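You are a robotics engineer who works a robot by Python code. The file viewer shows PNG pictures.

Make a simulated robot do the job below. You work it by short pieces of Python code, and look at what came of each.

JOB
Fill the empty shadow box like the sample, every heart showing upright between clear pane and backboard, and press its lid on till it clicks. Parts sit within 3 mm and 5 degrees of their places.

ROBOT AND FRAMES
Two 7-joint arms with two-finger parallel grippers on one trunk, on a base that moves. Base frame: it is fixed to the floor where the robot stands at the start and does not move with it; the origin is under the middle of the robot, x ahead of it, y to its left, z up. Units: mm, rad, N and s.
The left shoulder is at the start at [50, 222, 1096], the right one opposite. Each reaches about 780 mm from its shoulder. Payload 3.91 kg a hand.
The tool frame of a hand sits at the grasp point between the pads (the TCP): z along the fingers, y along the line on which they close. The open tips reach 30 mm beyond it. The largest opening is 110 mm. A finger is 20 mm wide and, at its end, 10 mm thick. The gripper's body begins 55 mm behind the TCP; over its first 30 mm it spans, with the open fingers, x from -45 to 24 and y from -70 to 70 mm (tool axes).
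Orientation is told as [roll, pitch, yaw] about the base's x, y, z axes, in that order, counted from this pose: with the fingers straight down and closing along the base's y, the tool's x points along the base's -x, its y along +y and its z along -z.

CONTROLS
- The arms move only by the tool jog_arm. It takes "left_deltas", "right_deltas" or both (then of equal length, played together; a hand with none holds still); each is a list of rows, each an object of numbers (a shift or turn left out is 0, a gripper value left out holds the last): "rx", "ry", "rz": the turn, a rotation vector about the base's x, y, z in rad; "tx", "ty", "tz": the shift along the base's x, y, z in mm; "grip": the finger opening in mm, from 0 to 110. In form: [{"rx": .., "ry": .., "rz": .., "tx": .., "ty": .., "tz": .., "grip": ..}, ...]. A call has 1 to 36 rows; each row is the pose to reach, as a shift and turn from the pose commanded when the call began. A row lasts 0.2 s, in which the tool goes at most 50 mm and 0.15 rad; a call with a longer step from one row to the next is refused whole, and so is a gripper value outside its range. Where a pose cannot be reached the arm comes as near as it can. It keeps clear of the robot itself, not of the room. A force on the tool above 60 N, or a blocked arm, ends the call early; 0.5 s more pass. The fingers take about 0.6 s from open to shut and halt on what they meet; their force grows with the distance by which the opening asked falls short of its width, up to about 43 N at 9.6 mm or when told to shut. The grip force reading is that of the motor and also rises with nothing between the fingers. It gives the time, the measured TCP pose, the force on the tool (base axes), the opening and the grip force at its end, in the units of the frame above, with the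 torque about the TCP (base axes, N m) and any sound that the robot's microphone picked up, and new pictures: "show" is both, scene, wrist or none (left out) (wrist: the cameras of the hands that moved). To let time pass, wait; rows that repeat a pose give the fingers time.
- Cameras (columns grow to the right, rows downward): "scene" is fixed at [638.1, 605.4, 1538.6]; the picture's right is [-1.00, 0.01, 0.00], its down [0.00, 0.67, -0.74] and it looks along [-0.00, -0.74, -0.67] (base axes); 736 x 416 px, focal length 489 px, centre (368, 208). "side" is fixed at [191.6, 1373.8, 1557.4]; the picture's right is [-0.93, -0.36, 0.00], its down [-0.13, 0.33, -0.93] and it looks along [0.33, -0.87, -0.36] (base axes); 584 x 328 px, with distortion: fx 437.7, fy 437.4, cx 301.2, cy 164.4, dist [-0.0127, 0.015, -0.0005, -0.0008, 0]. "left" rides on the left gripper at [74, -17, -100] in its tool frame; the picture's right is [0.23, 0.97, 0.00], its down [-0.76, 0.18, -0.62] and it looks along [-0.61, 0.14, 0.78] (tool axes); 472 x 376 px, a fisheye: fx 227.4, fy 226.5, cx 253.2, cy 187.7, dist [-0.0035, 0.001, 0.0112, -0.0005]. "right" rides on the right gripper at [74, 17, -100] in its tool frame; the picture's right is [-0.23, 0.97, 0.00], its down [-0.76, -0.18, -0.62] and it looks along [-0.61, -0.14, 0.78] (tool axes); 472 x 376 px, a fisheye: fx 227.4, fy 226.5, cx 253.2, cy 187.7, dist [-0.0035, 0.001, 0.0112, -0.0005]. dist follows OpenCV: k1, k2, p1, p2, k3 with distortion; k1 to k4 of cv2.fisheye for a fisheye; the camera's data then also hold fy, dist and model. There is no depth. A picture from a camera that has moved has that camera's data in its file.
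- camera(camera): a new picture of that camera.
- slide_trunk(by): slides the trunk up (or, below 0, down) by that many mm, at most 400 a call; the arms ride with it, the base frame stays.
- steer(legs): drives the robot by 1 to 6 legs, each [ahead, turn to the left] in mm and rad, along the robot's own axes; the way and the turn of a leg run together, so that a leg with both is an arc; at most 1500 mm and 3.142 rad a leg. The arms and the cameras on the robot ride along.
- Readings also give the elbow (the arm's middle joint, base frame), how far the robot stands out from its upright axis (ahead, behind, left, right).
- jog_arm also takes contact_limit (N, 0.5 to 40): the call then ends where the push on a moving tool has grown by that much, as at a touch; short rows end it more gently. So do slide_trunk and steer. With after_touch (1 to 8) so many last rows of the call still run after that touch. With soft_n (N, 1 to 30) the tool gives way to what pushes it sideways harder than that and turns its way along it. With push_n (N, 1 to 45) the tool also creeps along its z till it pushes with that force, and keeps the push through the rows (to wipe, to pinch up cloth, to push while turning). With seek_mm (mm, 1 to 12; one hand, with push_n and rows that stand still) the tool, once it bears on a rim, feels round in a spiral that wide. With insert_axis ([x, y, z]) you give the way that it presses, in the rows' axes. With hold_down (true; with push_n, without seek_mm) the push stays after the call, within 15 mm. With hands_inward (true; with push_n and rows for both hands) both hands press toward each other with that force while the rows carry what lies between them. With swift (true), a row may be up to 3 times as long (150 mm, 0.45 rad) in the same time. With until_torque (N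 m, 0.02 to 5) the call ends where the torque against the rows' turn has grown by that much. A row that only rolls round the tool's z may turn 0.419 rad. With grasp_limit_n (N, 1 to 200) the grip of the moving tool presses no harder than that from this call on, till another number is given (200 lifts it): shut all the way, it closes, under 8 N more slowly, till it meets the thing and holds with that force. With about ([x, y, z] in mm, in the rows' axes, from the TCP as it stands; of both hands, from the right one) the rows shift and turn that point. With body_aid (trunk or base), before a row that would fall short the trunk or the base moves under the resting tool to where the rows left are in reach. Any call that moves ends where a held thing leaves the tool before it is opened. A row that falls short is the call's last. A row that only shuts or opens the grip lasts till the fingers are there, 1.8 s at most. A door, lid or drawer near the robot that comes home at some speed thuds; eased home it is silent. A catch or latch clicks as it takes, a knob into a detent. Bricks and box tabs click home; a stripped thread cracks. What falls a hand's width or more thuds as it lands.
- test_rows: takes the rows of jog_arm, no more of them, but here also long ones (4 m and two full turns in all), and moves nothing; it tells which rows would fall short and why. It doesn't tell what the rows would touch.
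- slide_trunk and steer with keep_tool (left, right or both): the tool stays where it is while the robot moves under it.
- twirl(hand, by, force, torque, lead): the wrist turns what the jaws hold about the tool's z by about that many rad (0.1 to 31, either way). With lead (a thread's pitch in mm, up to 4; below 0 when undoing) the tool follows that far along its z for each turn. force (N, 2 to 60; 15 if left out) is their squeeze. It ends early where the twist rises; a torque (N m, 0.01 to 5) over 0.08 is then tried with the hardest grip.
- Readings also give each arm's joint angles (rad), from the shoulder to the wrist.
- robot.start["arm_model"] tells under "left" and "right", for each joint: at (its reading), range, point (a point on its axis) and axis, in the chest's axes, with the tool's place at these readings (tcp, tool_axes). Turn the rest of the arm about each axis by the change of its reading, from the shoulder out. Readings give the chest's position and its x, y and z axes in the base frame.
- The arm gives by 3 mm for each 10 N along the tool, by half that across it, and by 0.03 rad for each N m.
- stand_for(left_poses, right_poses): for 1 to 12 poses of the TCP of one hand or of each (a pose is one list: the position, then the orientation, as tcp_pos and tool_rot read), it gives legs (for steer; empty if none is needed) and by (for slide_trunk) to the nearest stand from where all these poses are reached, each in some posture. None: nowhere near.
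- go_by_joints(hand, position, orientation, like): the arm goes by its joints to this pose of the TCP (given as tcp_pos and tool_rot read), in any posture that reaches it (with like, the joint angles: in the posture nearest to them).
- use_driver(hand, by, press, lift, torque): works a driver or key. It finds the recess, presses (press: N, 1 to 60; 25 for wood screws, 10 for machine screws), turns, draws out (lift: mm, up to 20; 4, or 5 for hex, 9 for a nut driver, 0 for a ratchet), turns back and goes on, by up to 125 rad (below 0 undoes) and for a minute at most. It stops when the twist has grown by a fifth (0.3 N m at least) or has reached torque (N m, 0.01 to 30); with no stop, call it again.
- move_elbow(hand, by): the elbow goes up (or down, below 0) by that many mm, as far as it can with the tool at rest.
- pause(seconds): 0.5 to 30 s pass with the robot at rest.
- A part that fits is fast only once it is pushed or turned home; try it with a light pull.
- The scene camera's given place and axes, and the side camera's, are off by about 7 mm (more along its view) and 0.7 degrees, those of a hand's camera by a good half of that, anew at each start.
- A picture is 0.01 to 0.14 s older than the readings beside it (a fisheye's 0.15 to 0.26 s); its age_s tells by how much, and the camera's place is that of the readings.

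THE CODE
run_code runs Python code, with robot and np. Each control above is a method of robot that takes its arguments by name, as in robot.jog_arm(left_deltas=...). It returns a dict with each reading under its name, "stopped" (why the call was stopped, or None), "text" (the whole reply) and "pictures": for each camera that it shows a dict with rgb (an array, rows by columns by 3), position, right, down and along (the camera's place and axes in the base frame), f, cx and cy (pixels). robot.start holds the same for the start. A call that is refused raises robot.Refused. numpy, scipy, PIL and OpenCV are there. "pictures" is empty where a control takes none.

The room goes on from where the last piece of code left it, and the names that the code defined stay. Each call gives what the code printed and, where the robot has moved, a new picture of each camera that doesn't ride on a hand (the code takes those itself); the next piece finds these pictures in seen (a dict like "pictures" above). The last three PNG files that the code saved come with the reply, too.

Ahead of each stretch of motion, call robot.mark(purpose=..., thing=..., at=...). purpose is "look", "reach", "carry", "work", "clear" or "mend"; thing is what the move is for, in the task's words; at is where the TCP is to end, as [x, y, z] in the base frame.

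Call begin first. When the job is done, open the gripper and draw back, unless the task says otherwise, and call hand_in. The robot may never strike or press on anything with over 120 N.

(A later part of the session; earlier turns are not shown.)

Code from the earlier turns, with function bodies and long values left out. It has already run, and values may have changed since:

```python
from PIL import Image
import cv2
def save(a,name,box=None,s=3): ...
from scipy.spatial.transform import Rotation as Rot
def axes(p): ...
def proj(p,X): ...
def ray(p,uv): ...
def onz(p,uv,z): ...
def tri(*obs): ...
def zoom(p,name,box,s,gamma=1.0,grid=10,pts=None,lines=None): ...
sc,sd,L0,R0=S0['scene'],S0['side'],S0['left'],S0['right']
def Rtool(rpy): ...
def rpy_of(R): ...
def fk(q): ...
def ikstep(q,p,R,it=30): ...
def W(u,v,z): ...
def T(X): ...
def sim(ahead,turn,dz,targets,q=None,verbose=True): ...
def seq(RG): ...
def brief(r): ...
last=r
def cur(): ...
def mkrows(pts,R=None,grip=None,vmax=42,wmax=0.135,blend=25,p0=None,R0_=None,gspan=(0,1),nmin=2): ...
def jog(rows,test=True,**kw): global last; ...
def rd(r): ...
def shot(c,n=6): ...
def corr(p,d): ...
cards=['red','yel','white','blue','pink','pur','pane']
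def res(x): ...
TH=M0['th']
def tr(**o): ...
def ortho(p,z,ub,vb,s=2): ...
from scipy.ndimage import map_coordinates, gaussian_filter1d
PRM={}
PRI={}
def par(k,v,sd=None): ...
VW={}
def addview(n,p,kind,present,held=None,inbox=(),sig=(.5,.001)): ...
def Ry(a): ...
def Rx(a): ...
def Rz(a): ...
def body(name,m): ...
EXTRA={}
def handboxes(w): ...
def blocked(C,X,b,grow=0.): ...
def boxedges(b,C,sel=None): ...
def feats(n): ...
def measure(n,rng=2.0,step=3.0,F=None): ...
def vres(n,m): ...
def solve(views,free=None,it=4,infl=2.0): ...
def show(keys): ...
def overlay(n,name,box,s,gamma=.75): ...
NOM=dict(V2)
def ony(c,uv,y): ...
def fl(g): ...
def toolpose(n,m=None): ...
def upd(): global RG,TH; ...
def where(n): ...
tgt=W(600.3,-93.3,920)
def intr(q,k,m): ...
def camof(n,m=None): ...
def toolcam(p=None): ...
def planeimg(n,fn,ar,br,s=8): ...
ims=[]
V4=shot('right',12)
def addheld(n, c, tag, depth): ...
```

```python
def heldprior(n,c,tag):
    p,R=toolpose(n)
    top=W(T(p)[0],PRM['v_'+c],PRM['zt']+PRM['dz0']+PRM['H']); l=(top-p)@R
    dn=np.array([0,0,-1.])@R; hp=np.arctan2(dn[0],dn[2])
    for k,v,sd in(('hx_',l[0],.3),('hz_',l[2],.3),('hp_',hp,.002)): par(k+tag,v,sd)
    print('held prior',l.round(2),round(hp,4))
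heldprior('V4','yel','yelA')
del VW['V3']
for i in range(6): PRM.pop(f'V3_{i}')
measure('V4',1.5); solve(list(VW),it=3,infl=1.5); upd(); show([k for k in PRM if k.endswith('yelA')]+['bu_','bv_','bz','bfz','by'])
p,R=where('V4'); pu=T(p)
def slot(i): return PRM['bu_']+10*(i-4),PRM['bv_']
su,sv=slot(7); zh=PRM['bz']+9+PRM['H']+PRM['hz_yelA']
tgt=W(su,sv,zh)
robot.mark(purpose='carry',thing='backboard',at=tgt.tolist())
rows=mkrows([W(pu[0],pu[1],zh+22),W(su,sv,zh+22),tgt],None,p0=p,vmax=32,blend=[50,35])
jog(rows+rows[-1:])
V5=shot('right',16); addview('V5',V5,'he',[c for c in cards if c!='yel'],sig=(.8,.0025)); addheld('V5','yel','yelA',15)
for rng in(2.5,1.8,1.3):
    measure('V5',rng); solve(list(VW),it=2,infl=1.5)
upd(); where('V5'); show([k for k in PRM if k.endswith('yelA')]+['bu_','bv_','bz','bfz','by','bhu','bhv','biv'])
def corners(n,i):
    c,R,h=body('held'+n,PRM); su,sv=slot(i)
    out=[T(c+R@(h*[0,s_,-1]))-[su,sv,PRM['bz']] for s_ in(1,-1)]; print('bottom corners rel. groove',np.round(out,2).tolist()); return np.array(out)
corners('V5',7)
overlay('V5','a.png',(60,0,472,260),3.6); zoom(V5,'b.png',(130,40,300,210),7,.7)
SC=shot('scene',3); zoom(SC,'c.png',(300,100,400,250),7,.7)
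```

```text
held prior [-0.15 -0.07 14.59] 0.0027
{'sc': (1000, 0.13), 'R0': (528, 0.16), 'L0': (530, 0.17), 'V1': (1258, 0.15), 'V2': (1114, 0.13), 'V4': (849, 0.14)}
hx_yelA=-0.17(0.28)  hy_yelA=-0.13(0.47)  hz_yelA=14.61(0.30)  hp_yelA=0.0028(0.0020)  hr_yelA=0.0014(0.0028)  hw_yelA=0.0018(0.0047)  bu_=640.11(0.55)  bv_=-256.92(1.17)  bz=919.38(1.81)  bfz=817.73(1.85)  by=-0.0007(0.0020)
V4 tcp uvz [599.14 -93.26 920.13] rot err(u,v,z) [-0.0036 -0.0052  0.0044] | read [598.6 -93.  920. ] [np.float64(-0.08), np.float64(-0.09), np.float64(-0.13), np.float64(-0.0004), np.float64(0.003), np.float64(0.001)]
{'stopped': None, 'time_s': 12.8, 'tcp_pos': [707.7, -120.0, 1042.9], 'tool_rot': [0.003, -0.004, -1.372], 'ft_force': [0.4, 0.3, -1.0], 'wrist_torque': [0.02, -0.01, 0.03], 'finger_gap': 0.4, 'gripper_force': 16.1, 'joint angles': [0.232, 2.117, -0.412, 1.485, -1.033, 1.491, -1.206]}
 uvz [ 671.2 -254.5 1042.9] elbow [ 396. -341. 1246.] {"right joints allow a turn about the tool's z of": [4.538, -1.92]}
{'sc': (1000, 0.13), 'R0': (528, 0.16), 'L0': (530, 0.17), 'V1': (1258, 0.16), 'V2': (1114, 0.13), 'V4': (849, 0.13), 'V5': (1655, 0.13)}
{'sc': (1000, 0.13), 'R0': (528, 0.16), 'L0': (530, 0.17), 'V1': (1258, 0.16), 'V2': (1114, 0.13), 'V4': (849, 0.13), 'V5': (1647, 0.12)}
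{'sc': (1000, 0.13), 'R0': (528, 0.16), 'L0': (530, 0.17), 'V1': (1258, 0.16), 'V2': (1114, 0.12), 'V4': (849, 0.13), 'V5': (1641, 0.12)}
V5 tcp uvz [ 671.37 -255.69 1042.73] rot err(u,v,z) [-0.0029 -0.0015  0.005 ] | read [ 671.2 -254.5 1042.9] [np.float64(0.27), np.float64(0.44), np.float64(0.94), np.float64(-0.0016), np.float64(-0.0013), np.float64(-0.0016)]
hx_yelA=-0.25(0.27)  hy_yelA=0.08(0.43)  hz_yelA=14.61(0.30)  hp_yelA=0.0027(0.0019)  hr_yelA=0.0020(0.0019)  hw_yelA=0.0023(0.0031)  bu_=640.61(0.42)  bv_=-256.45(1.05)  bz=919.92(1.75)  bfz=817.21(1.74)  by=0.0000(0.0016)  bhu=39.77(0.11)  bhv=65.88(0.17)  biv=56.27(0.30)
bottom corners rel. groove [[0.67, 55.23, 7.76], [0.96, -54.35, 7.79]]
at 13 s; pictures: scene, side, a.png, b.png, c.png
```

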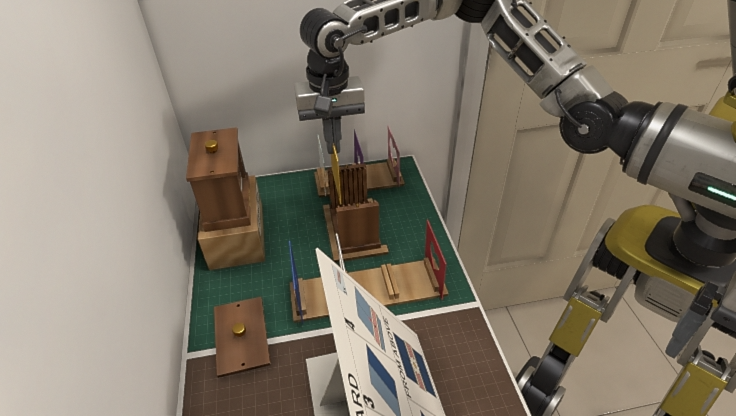

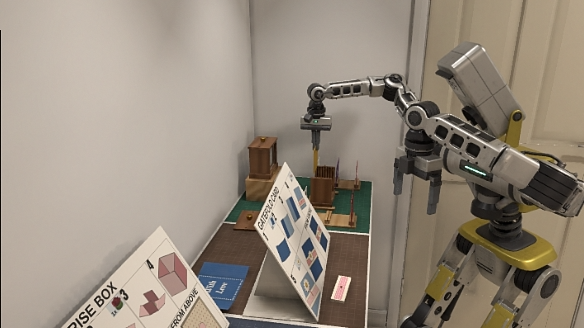

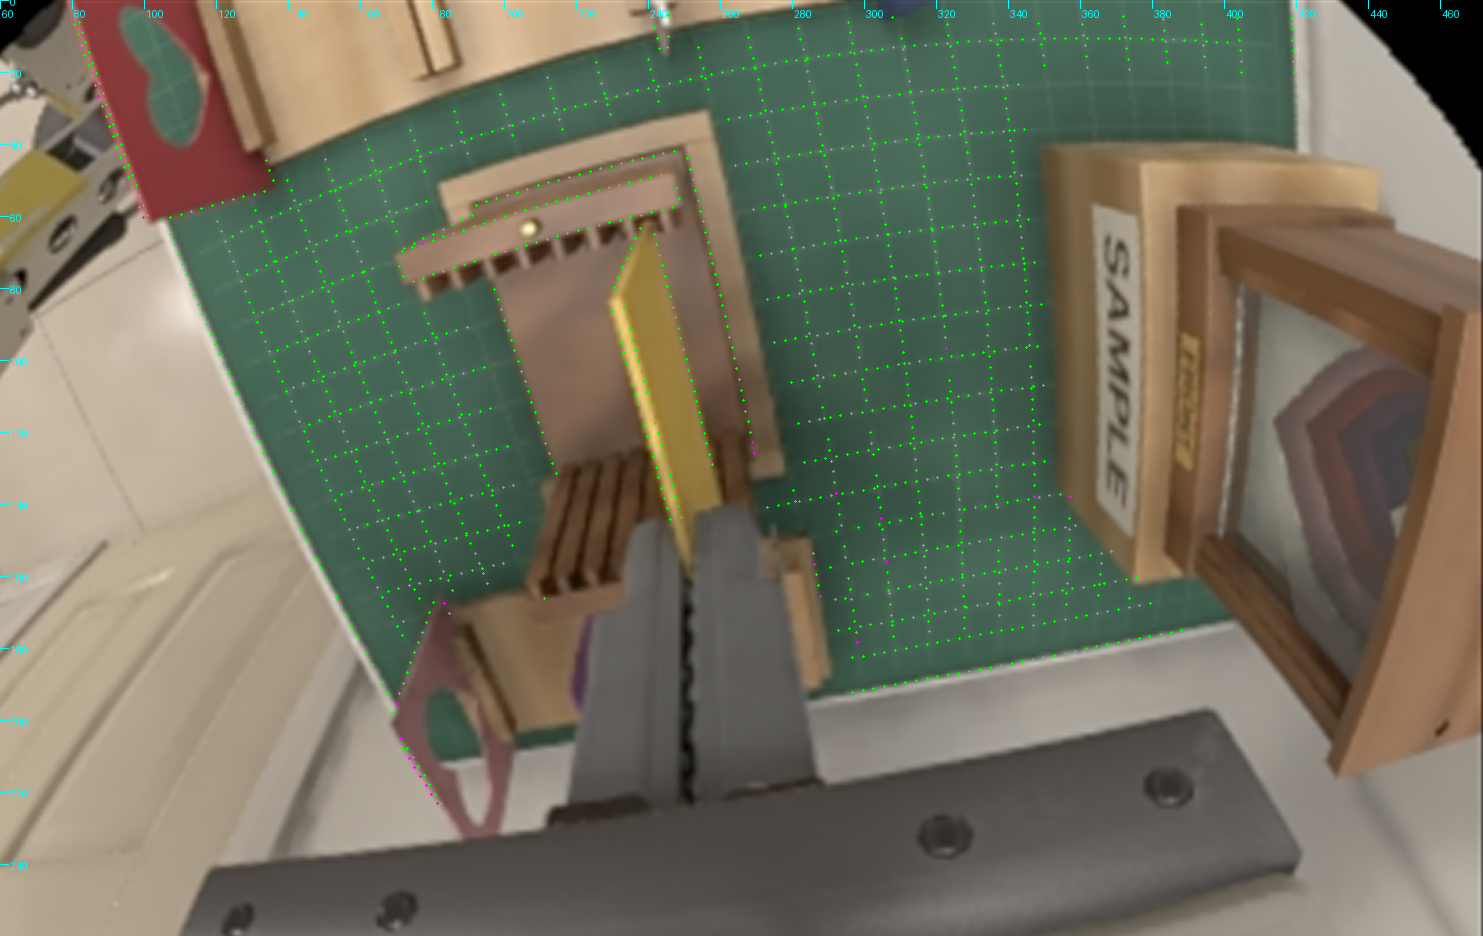

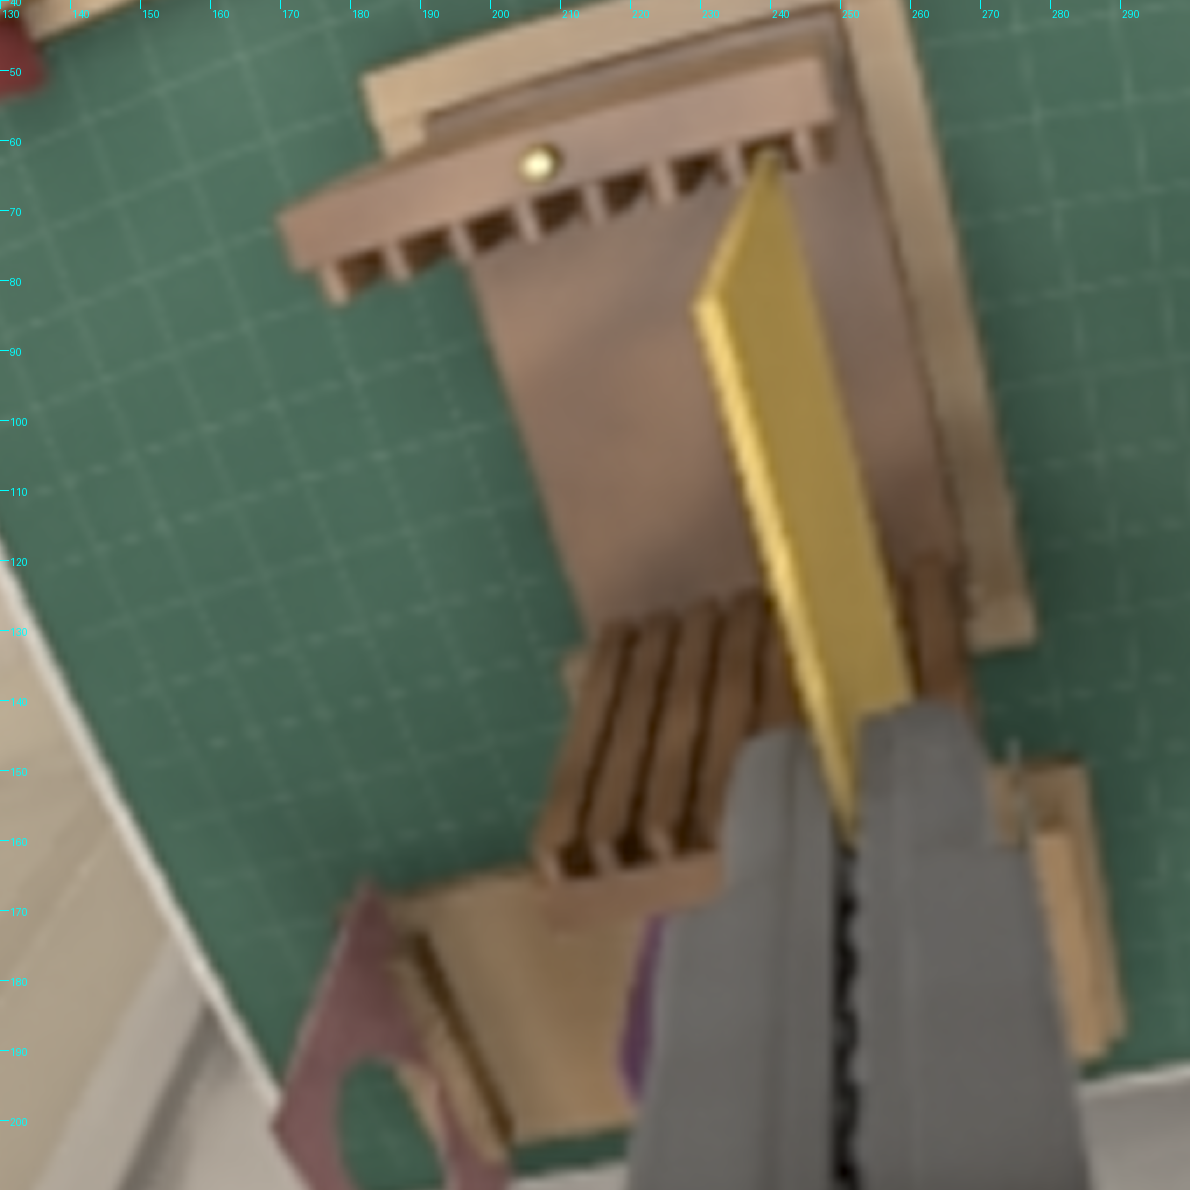

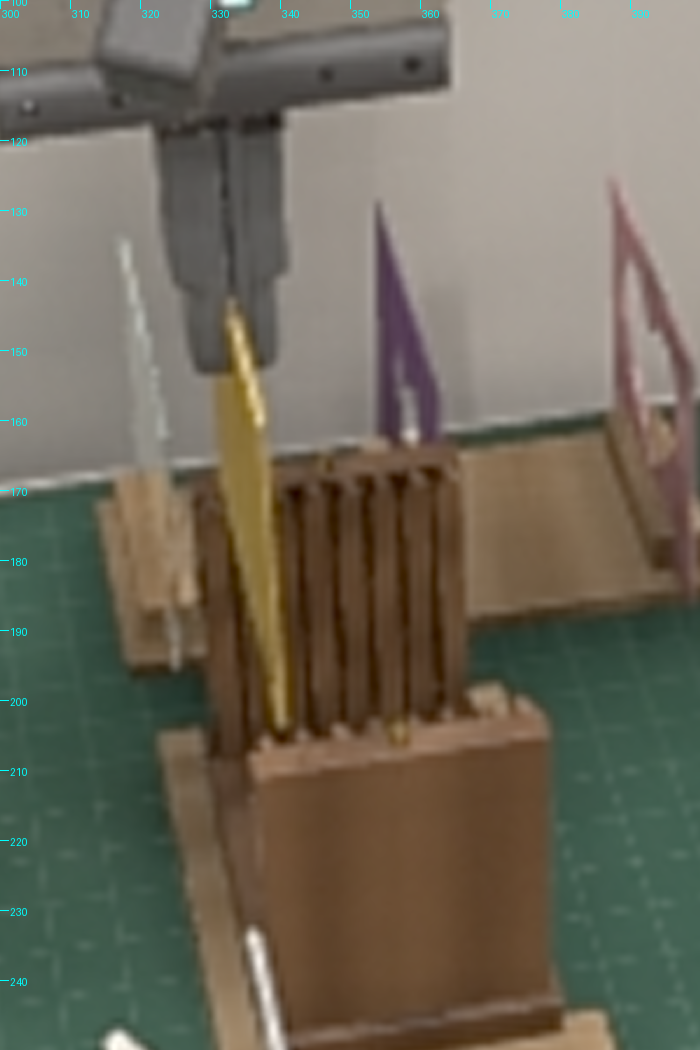

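```python
def insert_rows(n,i,zend,slowend=True):
    p,R=toolpose(n); c,Rc,h=body('held'+n,PRM); su,sv=slot(i)
    rv=Rot.from_matrix(Rz(TH+PRM['by'])@Rc.T).as_rotvec()
    bot=c-Rc[:,2]*h[2]; bot2=p+Rot.from_rotvec(rv).apply(bot-p)
    d=W(su,sv,0)-bot2; gap=bot[2]-PRM['bz']; tot=p[2]-zend
    print('corr',T(d)[:2].round(2),T(rv).round(4),'gap',round(gap,1),'total',round(tot,1))
    zs=[gap*.4,gap-2,gap,gap+2,gap+5,gap+10]+list(np.linspace(gap+10,tot-5,5)[1:])+[tot-2,tot]
    return [dict(tx=float(d[0]),ty=float(d[1]),tz=float(-z),rx=float(rv[0]),ry=float(rv[1]),rz=float(rv[2])) for z in zs],p+[d[0],d[1],-tot]
rows,end=insert_rows('V5',7,PRM['bfz']+PRM['H']+PRM['hz_yelA']-0.8)
robot.mark(purpose='carry',thing='backboard',at=end.tolist())
jog(rows,contact_limit=3)
print(last['text'][-400:])
V6=shot('right',12); addview('V6',V6,'he',[c for c in cards if c!='yel'],sig=(.8,.0025)); addheld('V6','yel','yelB',15.4)
for rng in(2.5,1.8,1.3):
    measure('V6',rng); solve(['V6'],free=[k for k in PRM if k.startswith('V6_') or k.endswith('yelB')],it=2,infl=1.5)
where('V6'); show([k for k in PRM if k.endswith('yelB')]); corners('V6',7)
overlay('V6','a.png',(60,0,472,260),3.6)
```

```text
corr [-0.87 -0.47] [ 0.0002 -0.0005 -0.0026] gap 7.8 total 111.3
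{'stopped': "stopped in row 12 (right hand): the force on the tool changed by as much as was asked; the commanded pose now lies on the row's line, as far along as the tool got", 'time_s': 18.5, 'tcp_pos': [706.4, -120.7, 935.0], 'tool_rot': [0.003, -0.004, -1.372], 'ft_force': [-0.1, 0.2, 0.1], 'wrist_torque': [0.03, 0.0, 0.03], 'finger_gap': 0.4, 'gripper_force': 16.8, 'joint angles': [0.225, 2.002, -0.6, 1.595, -1.14, 1.236, -1.148]}
 uvz [ 669.7 -255.   935. ] elbow [ 409. -354. 1210.] {"right joints allow a turn about the tool's z of": [4.712, -1.92], 'stopped in row 12 (right hand)': "the force on the tool changed by as much as was asked; the commanded pose now lies on the row's line, as far along as the tool got"}
 left (down, up): [-338.0, 145.0]
robot x, y, heading: [71.8, 30.6, 0.847]
stands out: [443.0, 293.0, 387.0, 631.0]
chest position: [70.2, 32.5, 1095.1]
chest axes: [[0.6613, 0.7502, 0.0], [-0.7502, 0.6613, -0.0001], [-0.0001, 0.0, 1.0]]
stopped in row 12 (right hand): the force on the tool changed by as much as was asked; the commanded pose now lies on the row's line, as far along as the tool got
{'V6': (1720, 0.13)}
{'V6': (1733, 0.13)}
{'V6': (1734, 0.13)}
V6 tcp uvz [ 669.93 -255.76  934.46] rot err(u,v,z) [-0.0035 -0.0028  0.0044] | read [ 669.7 -255.   935. ] [np.float64(0.93), np.float64(-0.46), np.float64(1.24), np.float64(-0.0027), np.float64(0.0009), np.float64(0.0008)]
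hx_yelB=-0.00(1.50)  hy_yelB=0.01(0.23)  hz_yelB=14.91(1.40)  hp_yelB=-0.0011(0.0099)  hr_yelB=0.0009(0.0020)  hw_yelB=0.0024(0.0038)
bottom corners rel. groove [[-0.55, 54.98, -101.05], [-0.33, -54.6, -100.55]]
at 19 s; pictures: scene, side, a.png
```

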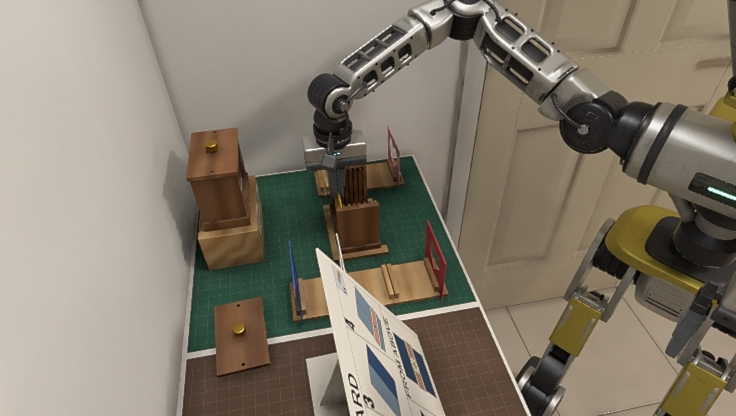

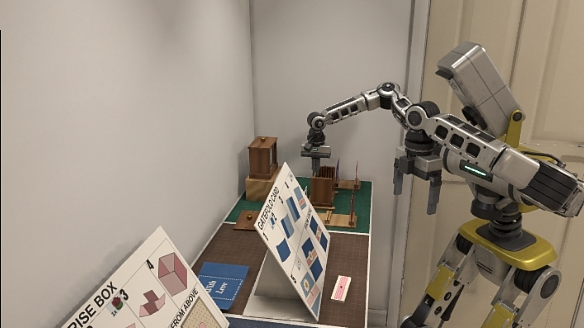

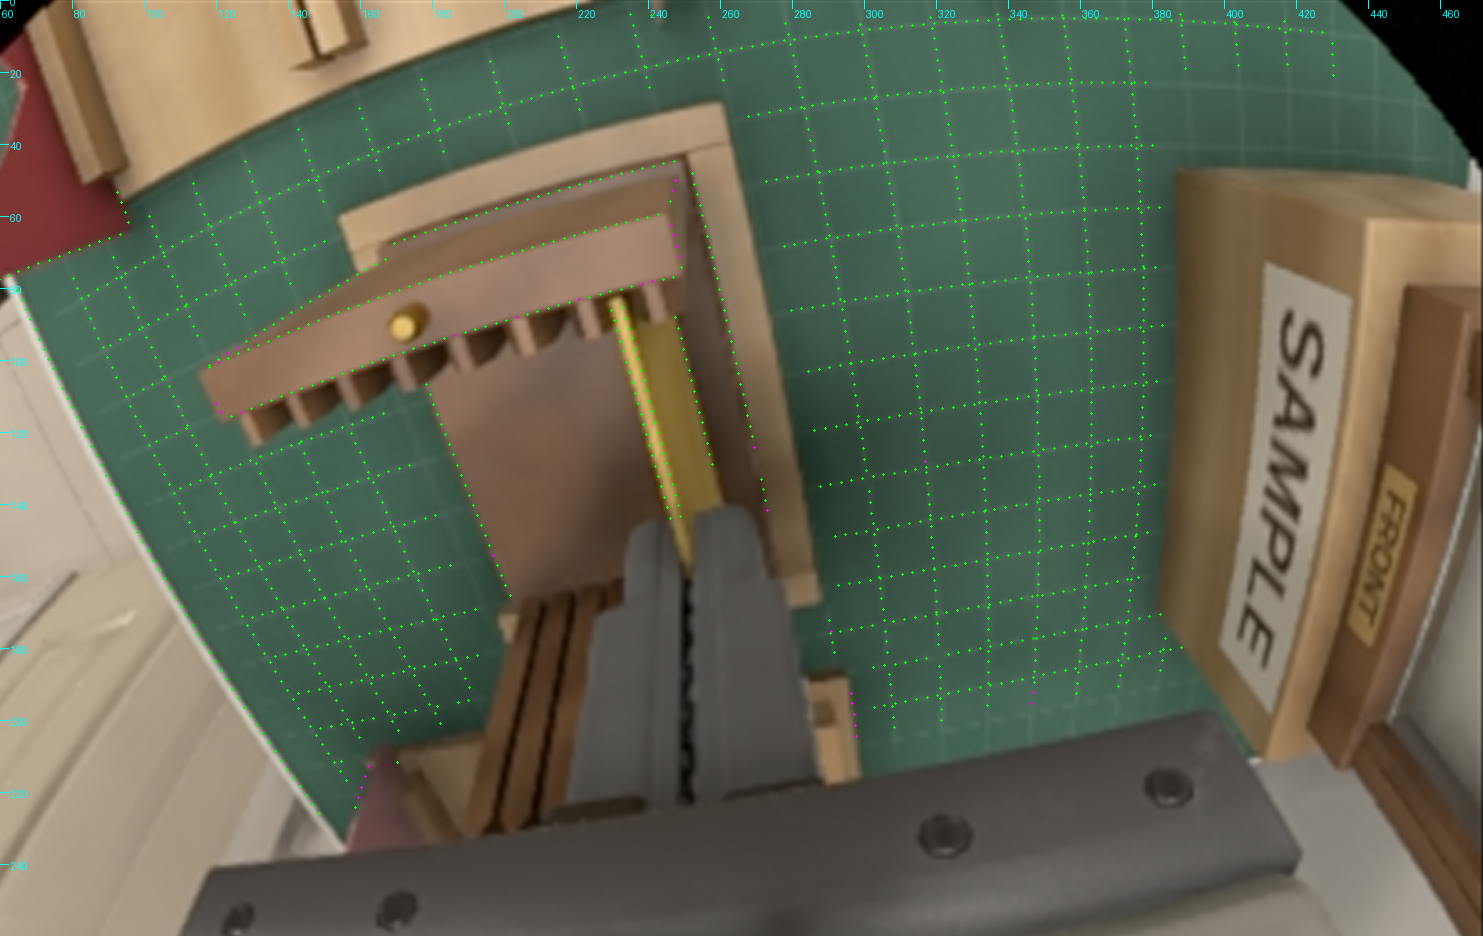

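```python
for k in('hx_','hz_','hp_'): par(k+'yelB',PRM[k+'yelA'],PRI[k+'yelA'][1]*2)
solve(list(VW),it=2,infl=1.5)
for n in VW: measure(n,1.3)
solve(list(VW),it=2,infl=1.5); upd()
show(['th','zt','dz0','H','bu_','bv_','by','bz','bfz','biv','u_blue','v_blue','l_blue']+[f'he{i}' for i in range(6)]); corners('V6',7)
tc=toolcam(); d=ray(tc,(251.3,160)); print('card top meets finger side at',tc['position']+d*(10-tc['position'][0])/d[0])
cs=camof('sc'); print('sign corner',T(tri((cs,(316,248)),(sd,(285,161.3)))[0]), 'sign low corner',T(tri((camof('V1'),(255.5,81)),(camof('L0'),(265.5,158)))[0]))
print('cam housing',ony(sd,(439.5,82),-290)-ony(sd,(414,72),-307))
def grasp_target(c,depth=9):
    u=PRM['u_'+c]+PRM['l_'+c]*6
    return np.array([u,PRM['v_'+c],PRM['zt']+PRM['dz0']+PRM['H']-depth+30])
print([ (c,grasp_target(c).round(1)) for c in cards])
p,R=where('V6'); pu=T(p)
robot.mark(purpose='clear',thing='backboard',at=W(pu[0],pu[1],985).tolist())
jog([dict(grip=10)],test=False)
```

```text
{'sc': (1000, 0.13), 'R0': (528, 0.16), 'L0': (530, 0.17), 'V1': (1258, 0.16), 'V2': (1114, 0.13), 'V4': (849, 0.14), 'V5': (1641, 0.12), 'V6': (1734, 0.12)}
{'sc': (997, 0.14), 'R0': (520, 0.16), 'L0': (519, 0.17), 'V1': (1252, 0.16), 'V2': (1090, 0.13), 'V4': (825, 0.13), 'V5': (1641, 0.12), 'V6': (1735, 0.12)}
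th=0.1937(0.0016)  zt=798.53(1.66)  dz0=7.83(0.41)  H=100.70(0.43)  bu_=640.85(0.31)  bv_=-255.51(0.97)  by=0.0001(0.0010)  bz=921.35(1.67)  bfz=818.08(1.68)  biv=56.20(0.18)  u_blue=770.96(0.46)  v_blue=-92.71(0.97)  l_blue=0.0288(0.0041)  he0=-0.73(0.34)  he1=1.34(0.91)  he2=-5.98(1.43)  he3=0.0032(0.0015)  he4=0.0072(0.0018)  he5=0.0018(0.0016)
bottom corners rel. groove [[-0.34, 54.82, -102.04], [-0.16, -54.63, -101.98]]
card top meets finger side at [10.          0.98615507  6.247684  ]
sign corner [ 728.75699668   25.58202085 1065.2       ] sign low corner [579.72010646  22.210767   803.8       ]
cam housing [-95.6  17.  -28. ]
[('red', array([515.6, -92.8, 928.1])), ('yel', array([600.6, -92.5, 928.1])), ('white', array([685.7, -92.7, 928.1])), ('blue', array([771.1, -92.7, 928.1])), ('pink', array([ 515. , -418.1,  928.1])), ('pur', array([ 600.5, -418.6,  928.1])), ('pane', array([ 685.3, -416.7,  928.1]))]
V6 tcp uvz [ 670.11 -255.06  934.71] rot err(u,v,z) [-0.0031 -0.0028  0.0051] | read [ 669.9 -254.4  935. ] [np.float64(0.89), np.float64(-0.39), np.float64(0.95), np.float64(-0.0023), np.float64(0.0008), np.float64(0.0008)]
{'stopped': None, 'time_s': 19.1, 'tcp_pos': [706.6, -122.3, 934.2], 'tool_rot': [0.003, -0.004, -1.372], 'ft_force': [0.1, -0.1, 0.2], 'wrist_torque': [0.0, 0.0, -0.03], 'finger_gap': 9.0, 'gripper_force': 0.0, 'joint angles': [0.229, 2.002, -0.606, 1.595, -1.138, 1.236, -1.15]}
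 uvz [ 669.8 -256.   934.2] elbow [ 414. -353. 1211.] {'left_mean force': [0.02, -0.1, 0.28], 'right_mean force': [-0.31, -0.15, 0.32], "right joints allow a turn about the tool's z of": [4.712, -1.92]}
at 19 s; pictures: scene, side
```

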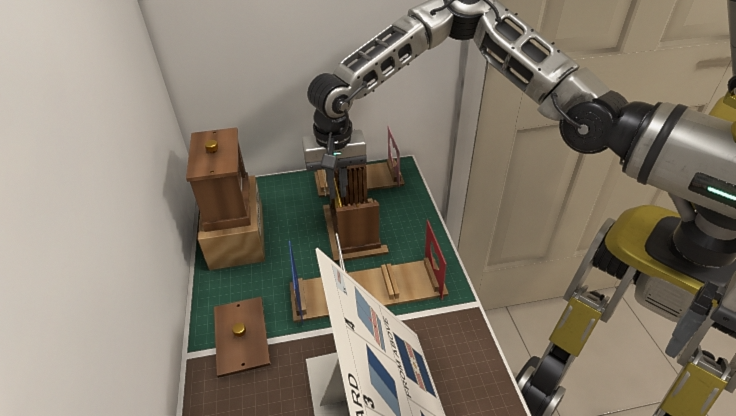

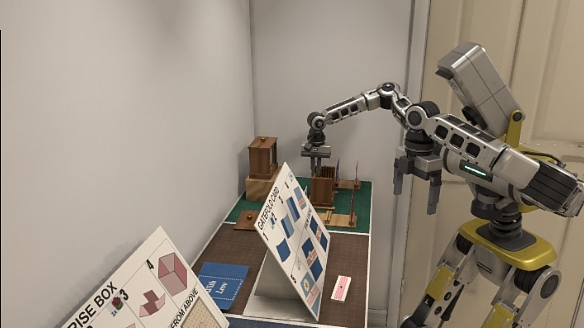

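```python
present=[c for c in cards if c!='yel']
def loc(n,nf=12,held=None,extra=(),pres=None):
    V=shot('right',nf); addview(n,V,'he',present if pres is None else pres,sig=(.8,.0025))
    if held: addheld(n,*held)
    fr=[k for k in PRM if k.startswith(n+'_') or (held and k.endswith('_'+held[1]))]+list(extra)
    for rng in(2.5,1.8,1.3):
        measure(n,rng); solve([n],free=fr,it=2,infl=1.5)
    return where(n)
def gofetch(c,p,zt=985,via=None):
    pu=T(p); g=grasp_target(c); tgt=W(*g)
    robot.mark(purpose='reach',thing=NAMES[c],at=tgt.tolist())
    rows=mkrows([W(pu[0],pu[1],zt)]+([W(*via)] if via else [])+[W(g[0],g[1],zt),tgt],None,grip=24,p0=p,vmax=32,blend=30,gspan=(.25,.6))
    jog(rows+rows[-1:])
NAMES=dict(yel='backboard',blue='blue heart sheet',pur='purple heart sheet',red='red heart sheet',pink='pink heart sheet',white='white heart sheet',pane='clear pane')
gofetch('blue',p)
p,R=loc('V7')
overlay('V7','a.png',(0,0,472,300),3)
```

```text
{'stopped': None, 'time_s': 21.9, 'tcp_pos': [774.7, 54.7, 928.7], 'tool_rot': [-0.001, -0.002, -1.379], 'ft_force': [0.3, -1.0, 0.2], 'wrist_torque': [0.0, 0.05, -0.02], 'finger_gap': 24.9, 'gripper_force': 0.0, 'joint angles': [-0.895, 2.262, 0.326, 1.094, -0.848, 1.229, -1.098]}
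 uvz [770.7 -95.5 928.7] elbow [ 516. -206. 1204.] {"right joints allow a turn about the tool's z of": [4.363, -1.92]}
{'V7': (1046, 0.18)}
{'V7': (1024, 0.16)}
{'V7': (971, 0.12)}
V7 tcp uvz [770.68 -95.22 929.53] rot err(u,v,z) [ 0.0018  0.0016 -0.0012] | read [770.7 -95.5 928.7] [np.float64(1.33), np.float64(0.96), np.float64(-0.43), np.float64(-0.0001), np.float64(0.0001), np.float64(-0.0005)]
at 22 s; pictures: scene, side, a.png
```

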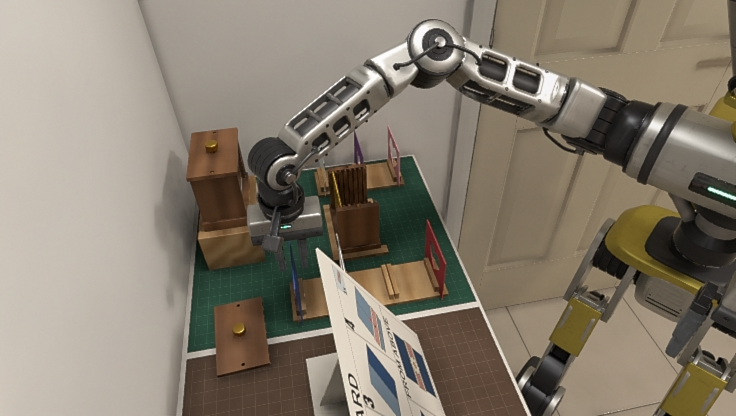

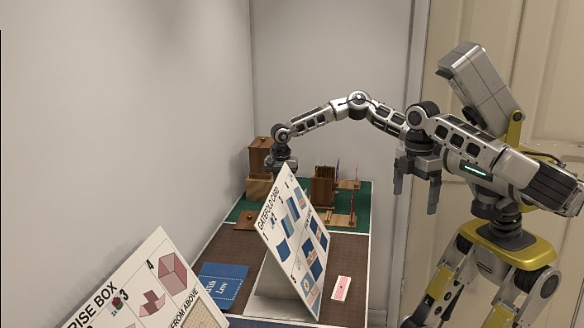

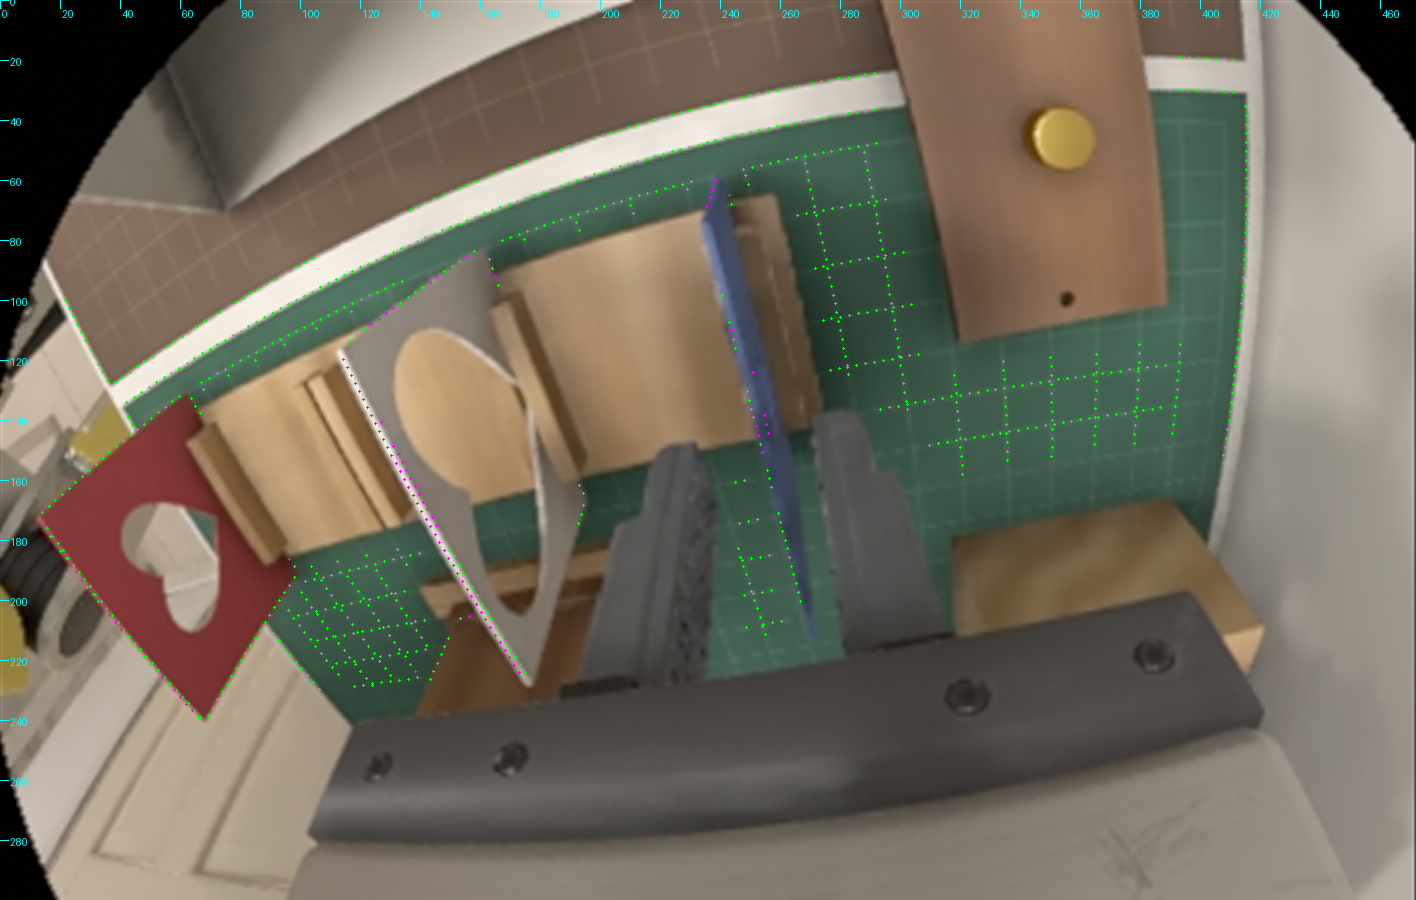

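```python
def gsolve(new=None):
    solve(list(VW),it=2,infl=1.5)
    for n in VW: measure(n,1.8 if n==new else 1.3)
    solve(list(VW),it=2,infl=1.5); upd()
gsolve('V7'); p,R=where('V7'); show(['zt','dz0','H','u_blue','v_blue','l_blue','bu_','bv_','bz']+[f'he{i}' for i in range(6)])
def pinch(c,p,n):
    global present
    g=grasp_target(c); d=W(*g)-p; print('trim',T(d).round(1))
    b=dict(tx=float(d[0]),ty=float(d[1]),tz=float(d[2]))
    jog([dict(b,grip=14),dict(b,grip=0)] if np.linalg.norm(d)>1.3 else [dict(grip=0)],test=False,grasp_limit_n=20)
    present=[x for x in present if x!=c]
    p,R=loc(n); heldprior(n,c,c+'A'); a={k:(PRM[k+c+'A'],PRI[k+c+'A']) for k in('hx_','hz_','hp_')}
    par('hy_'+c+'A',PRM['hy_yelA'],.3); par('hr_'+c+'A',PRM['hr_yelA'],.01); par('hw_'+c+'A',PRM['hw_yelA'],.004)
    return p,R
p,R=pinch('blue',p,'V8')
addheld('V8','blue','blueA',9); measure('V8',1.5); overlay('V8','a.png',(130,30,330,230),6)
```

```text
{'sc': (997, 0.14), 'R0': (520, 0.16), 'L0': (519, 0.17), 'V1': (1252, 0.15), 'V2': (1090, 0.13), 'V4': (825, 0.13), 'V5': (1641, 0.12), 'V6': (1735, 0.12), 'V7': (971, 0.11)}
{'sc': (996, 0.14), 'R0': (522, 0.16), 'L0': (530, 0.17), 'V1': (1250, 0.15), 'V2': (1089, 0.12), 'V4': (834, 0.13), 'V5': (1647, 0.12), 'V6': (1730, 0.12), 'V7': (1022, 0.11)}
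V7 tcp uvz [770.55 -95.5  929.35] rot err(u,v,z) [ 0.0016  0.0017 -0.0021] | read [770.7 -96.  928.7] [np.float64(1.23), np.float64(0.66), np.float64(-0.41), np.float64(-0.0003), np.float64(0.0), np.float64(-0.0003)]
zt=798.92(1.64)  dz0=7.86(0.33)  H=100.68(0.33)  u_blue=770.76(0.40)  v_blue=-92.94(0.95)  l_blue=0.0279(0.0030)  bu_=640.72(0.29)  bv_=-255.67(0.95)  bz=921.77(1.65)  he0=-0.60(0.32)  he1=1.37(0.91)  he2=-6.28(1.41)  he3=0.0030(0.0014)  he4=0.0071(0.0017)  he5=0.0011(0.0015)
trim [ 0.4  2.6 -0.9]
{'stopped': None, 'time_s': 23.3, 'tcp_pos': [774.3, 58.5, 928.3], 'tool_rot': [-0.001, 0.0, -1.379], 'ft_force': [-0.8, 0.1, -0.7], 'wrist_torque': [-0.02, 0.02, 0.02], 'finger_gap': 0.3, 'gripper_force': 43.0, 'joint angles': [-0.902, 2.269, 0.332, 1.087, -0.843, 1.229, -1.096]}
 uvz [771.  -92.2 928.3] elbow [ 519. -203. 1202.] {"right joints allow a turn about the tool's z of": [4.363, -1.92]}
{'V8': (1024, 0.11)}
{'V8': (1035, 0.12)}
{'V8': (1035, 0.12)}
V8 tcp uvz [771.33 -92.45 928.79] rot err(u,v,z) [ 0.0012  0.001  -0.003 ] | read [771.  -92.2 928.3] [np.float64(1.01), np.float64(0.12), np.float64(0.16), np.float64(-0.0023), np.float64(0.0), np.float64(-0.0003)]
held prior [-5.100e-01  2.000e-02  2.133e+01] -0.0012
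at 23 s; pictures: scene, side, a.png
```

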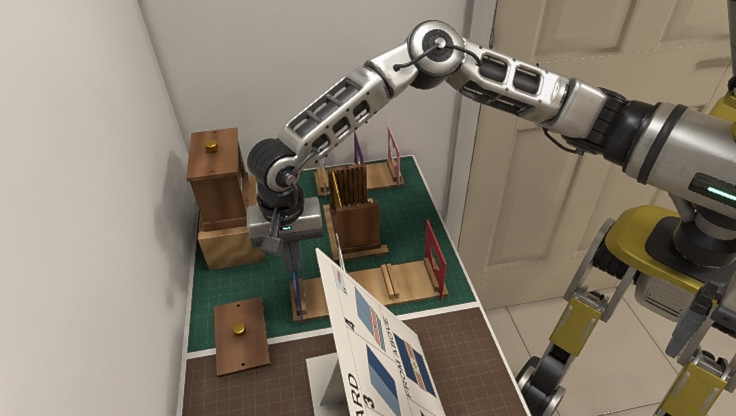

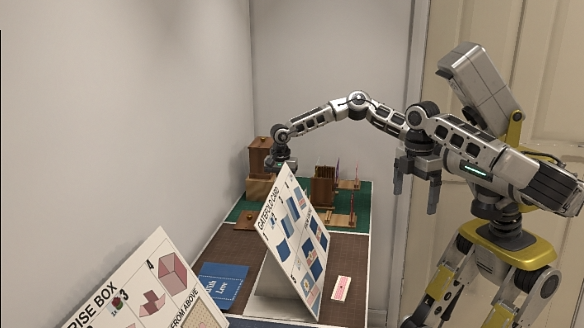

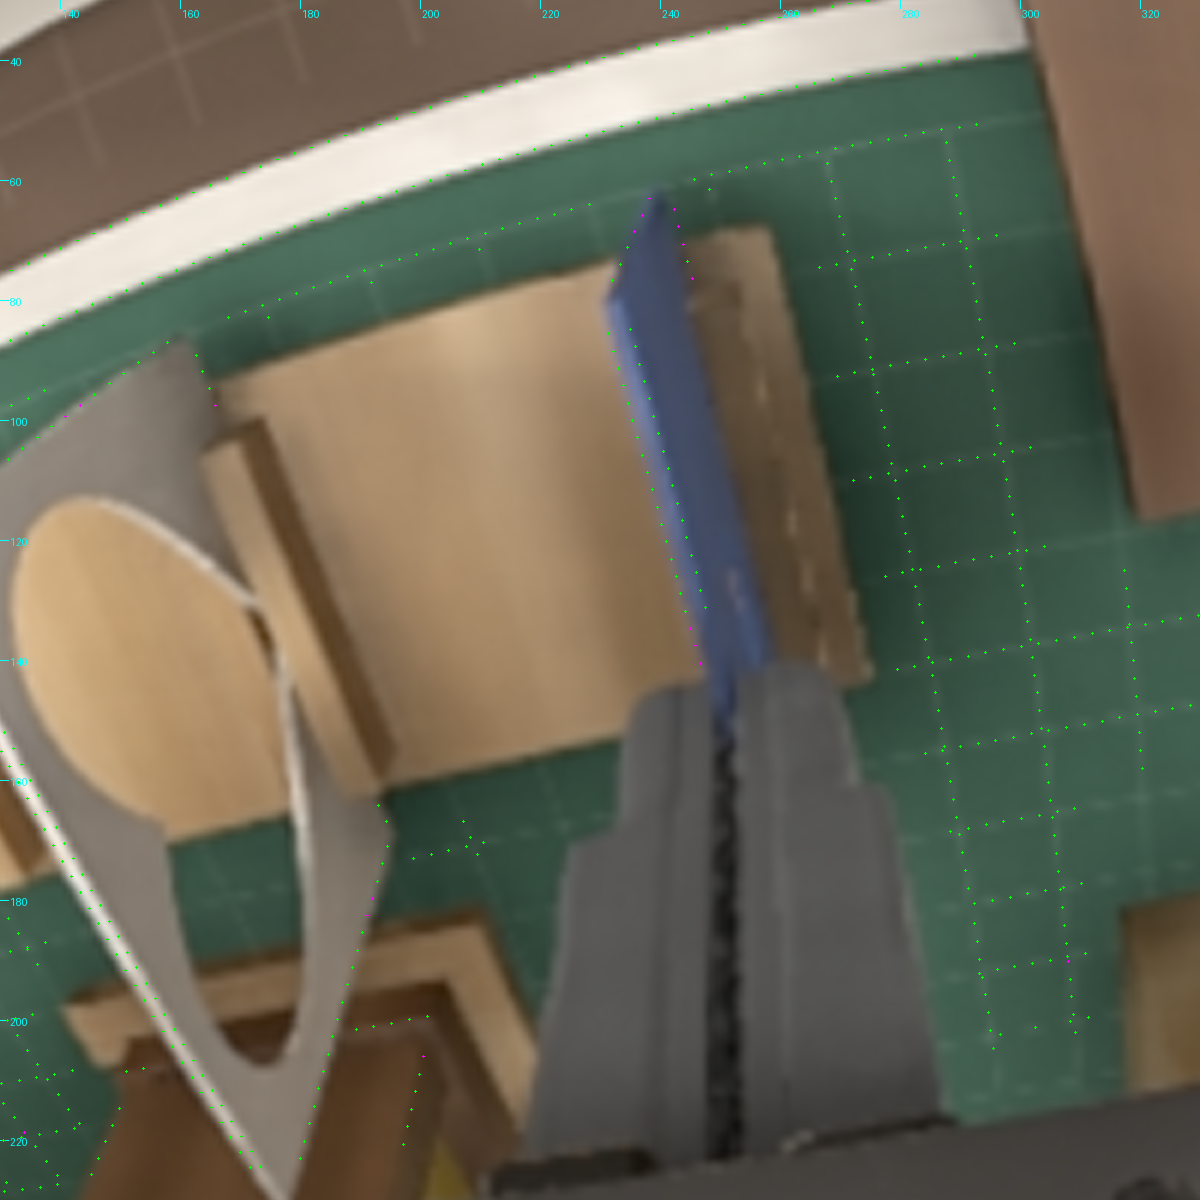

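```python
def carry(c,i,p,n,b1=50):
    pu=T(p); su,sv=slot(i); zh=PRM['bz']+9+PRM['H']+PRM['hz_'+c+'A']
    sv-=PRM['hx_'+c+'A']; tgt=W(su,sv,zh)
    robot.mark(purpose='carry',thing=NAMES[c],at=tgt.tolist())
    rows=mkrows([W(pu[0],pu[1],zh+22),W(su,sv,zh+22),tgt],None,p0=p,vmax=32,blend=[b1,35])
    jog(rows+rows[-1:])
    p,R=loc(n,16,held=(c,c+'A',9)); show([k for k in PRM if k.endswith('_'+c+'A')]); corners(n,i)
    overlay(n,'a.png',(60,0,472,260),3); zoom(VW[n]['p'],'b.png',(170,25,310,190),7,.7)
    SC=shot('scene',2); zoom(SC,'c.png',(305,110,405,230),7,.7)
    return p,R
p,R=carry('blue',6,p,'V9')
```

```text
{'stopped': None, 'time_s': 26.5, 'tcp_pos': [697.3, -122.9, 1052.6], 'tool_rot': [0.001, -0.003, -1.381], 'ft_force': [-0.3, -0.2, 0.2], 'wrist_torque': [0.01, -0.03, 0.02], 'finger_gap': 0.3, 'gripper_force': 43.1, 'joint angles': [0.4, 2.007, -0.375, 1.517, -1.176, 1.648, -1.121]}
 uvz [ 660.4 -255.3 1052.6] elbow [ 396. -364. 1214.] {"right joints allow a turn about the tool's z of": [4.538, -1.92]}
{'V9': (1645, 0.13)}
{'V9': (1629, 0.13)}
{'V9': (1625, 0.12)}
V9 tcp uvz [ 661.39 -254.8  1053.35] rot err(u,v,z) [-0.0033 -0.0009 -0.0022] | read [ 660.4 -255.3 1052.6] [np.float64(1.28), np.float64(1.08), np.float64(-0.05), np.float64(-0.001), np.float64(0.0007), np.float64(0.0022)]
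hx_blueA=-0.63(0.22)  hz_blueA=21.36(0.30)  hp_blueA=-0.0013(0.0020)  hy_blueA=0.58(0.11)  hr_blueA=0.0041(0.0014)  hw_blueA=0.0026(0.0026)
bottom corners rel. groove [[1.21, 54.44, 9.28], [0.69, -55.04, 9.79]]
at 27 s; pictures: scene, side, a.png, b.png, c.png
```

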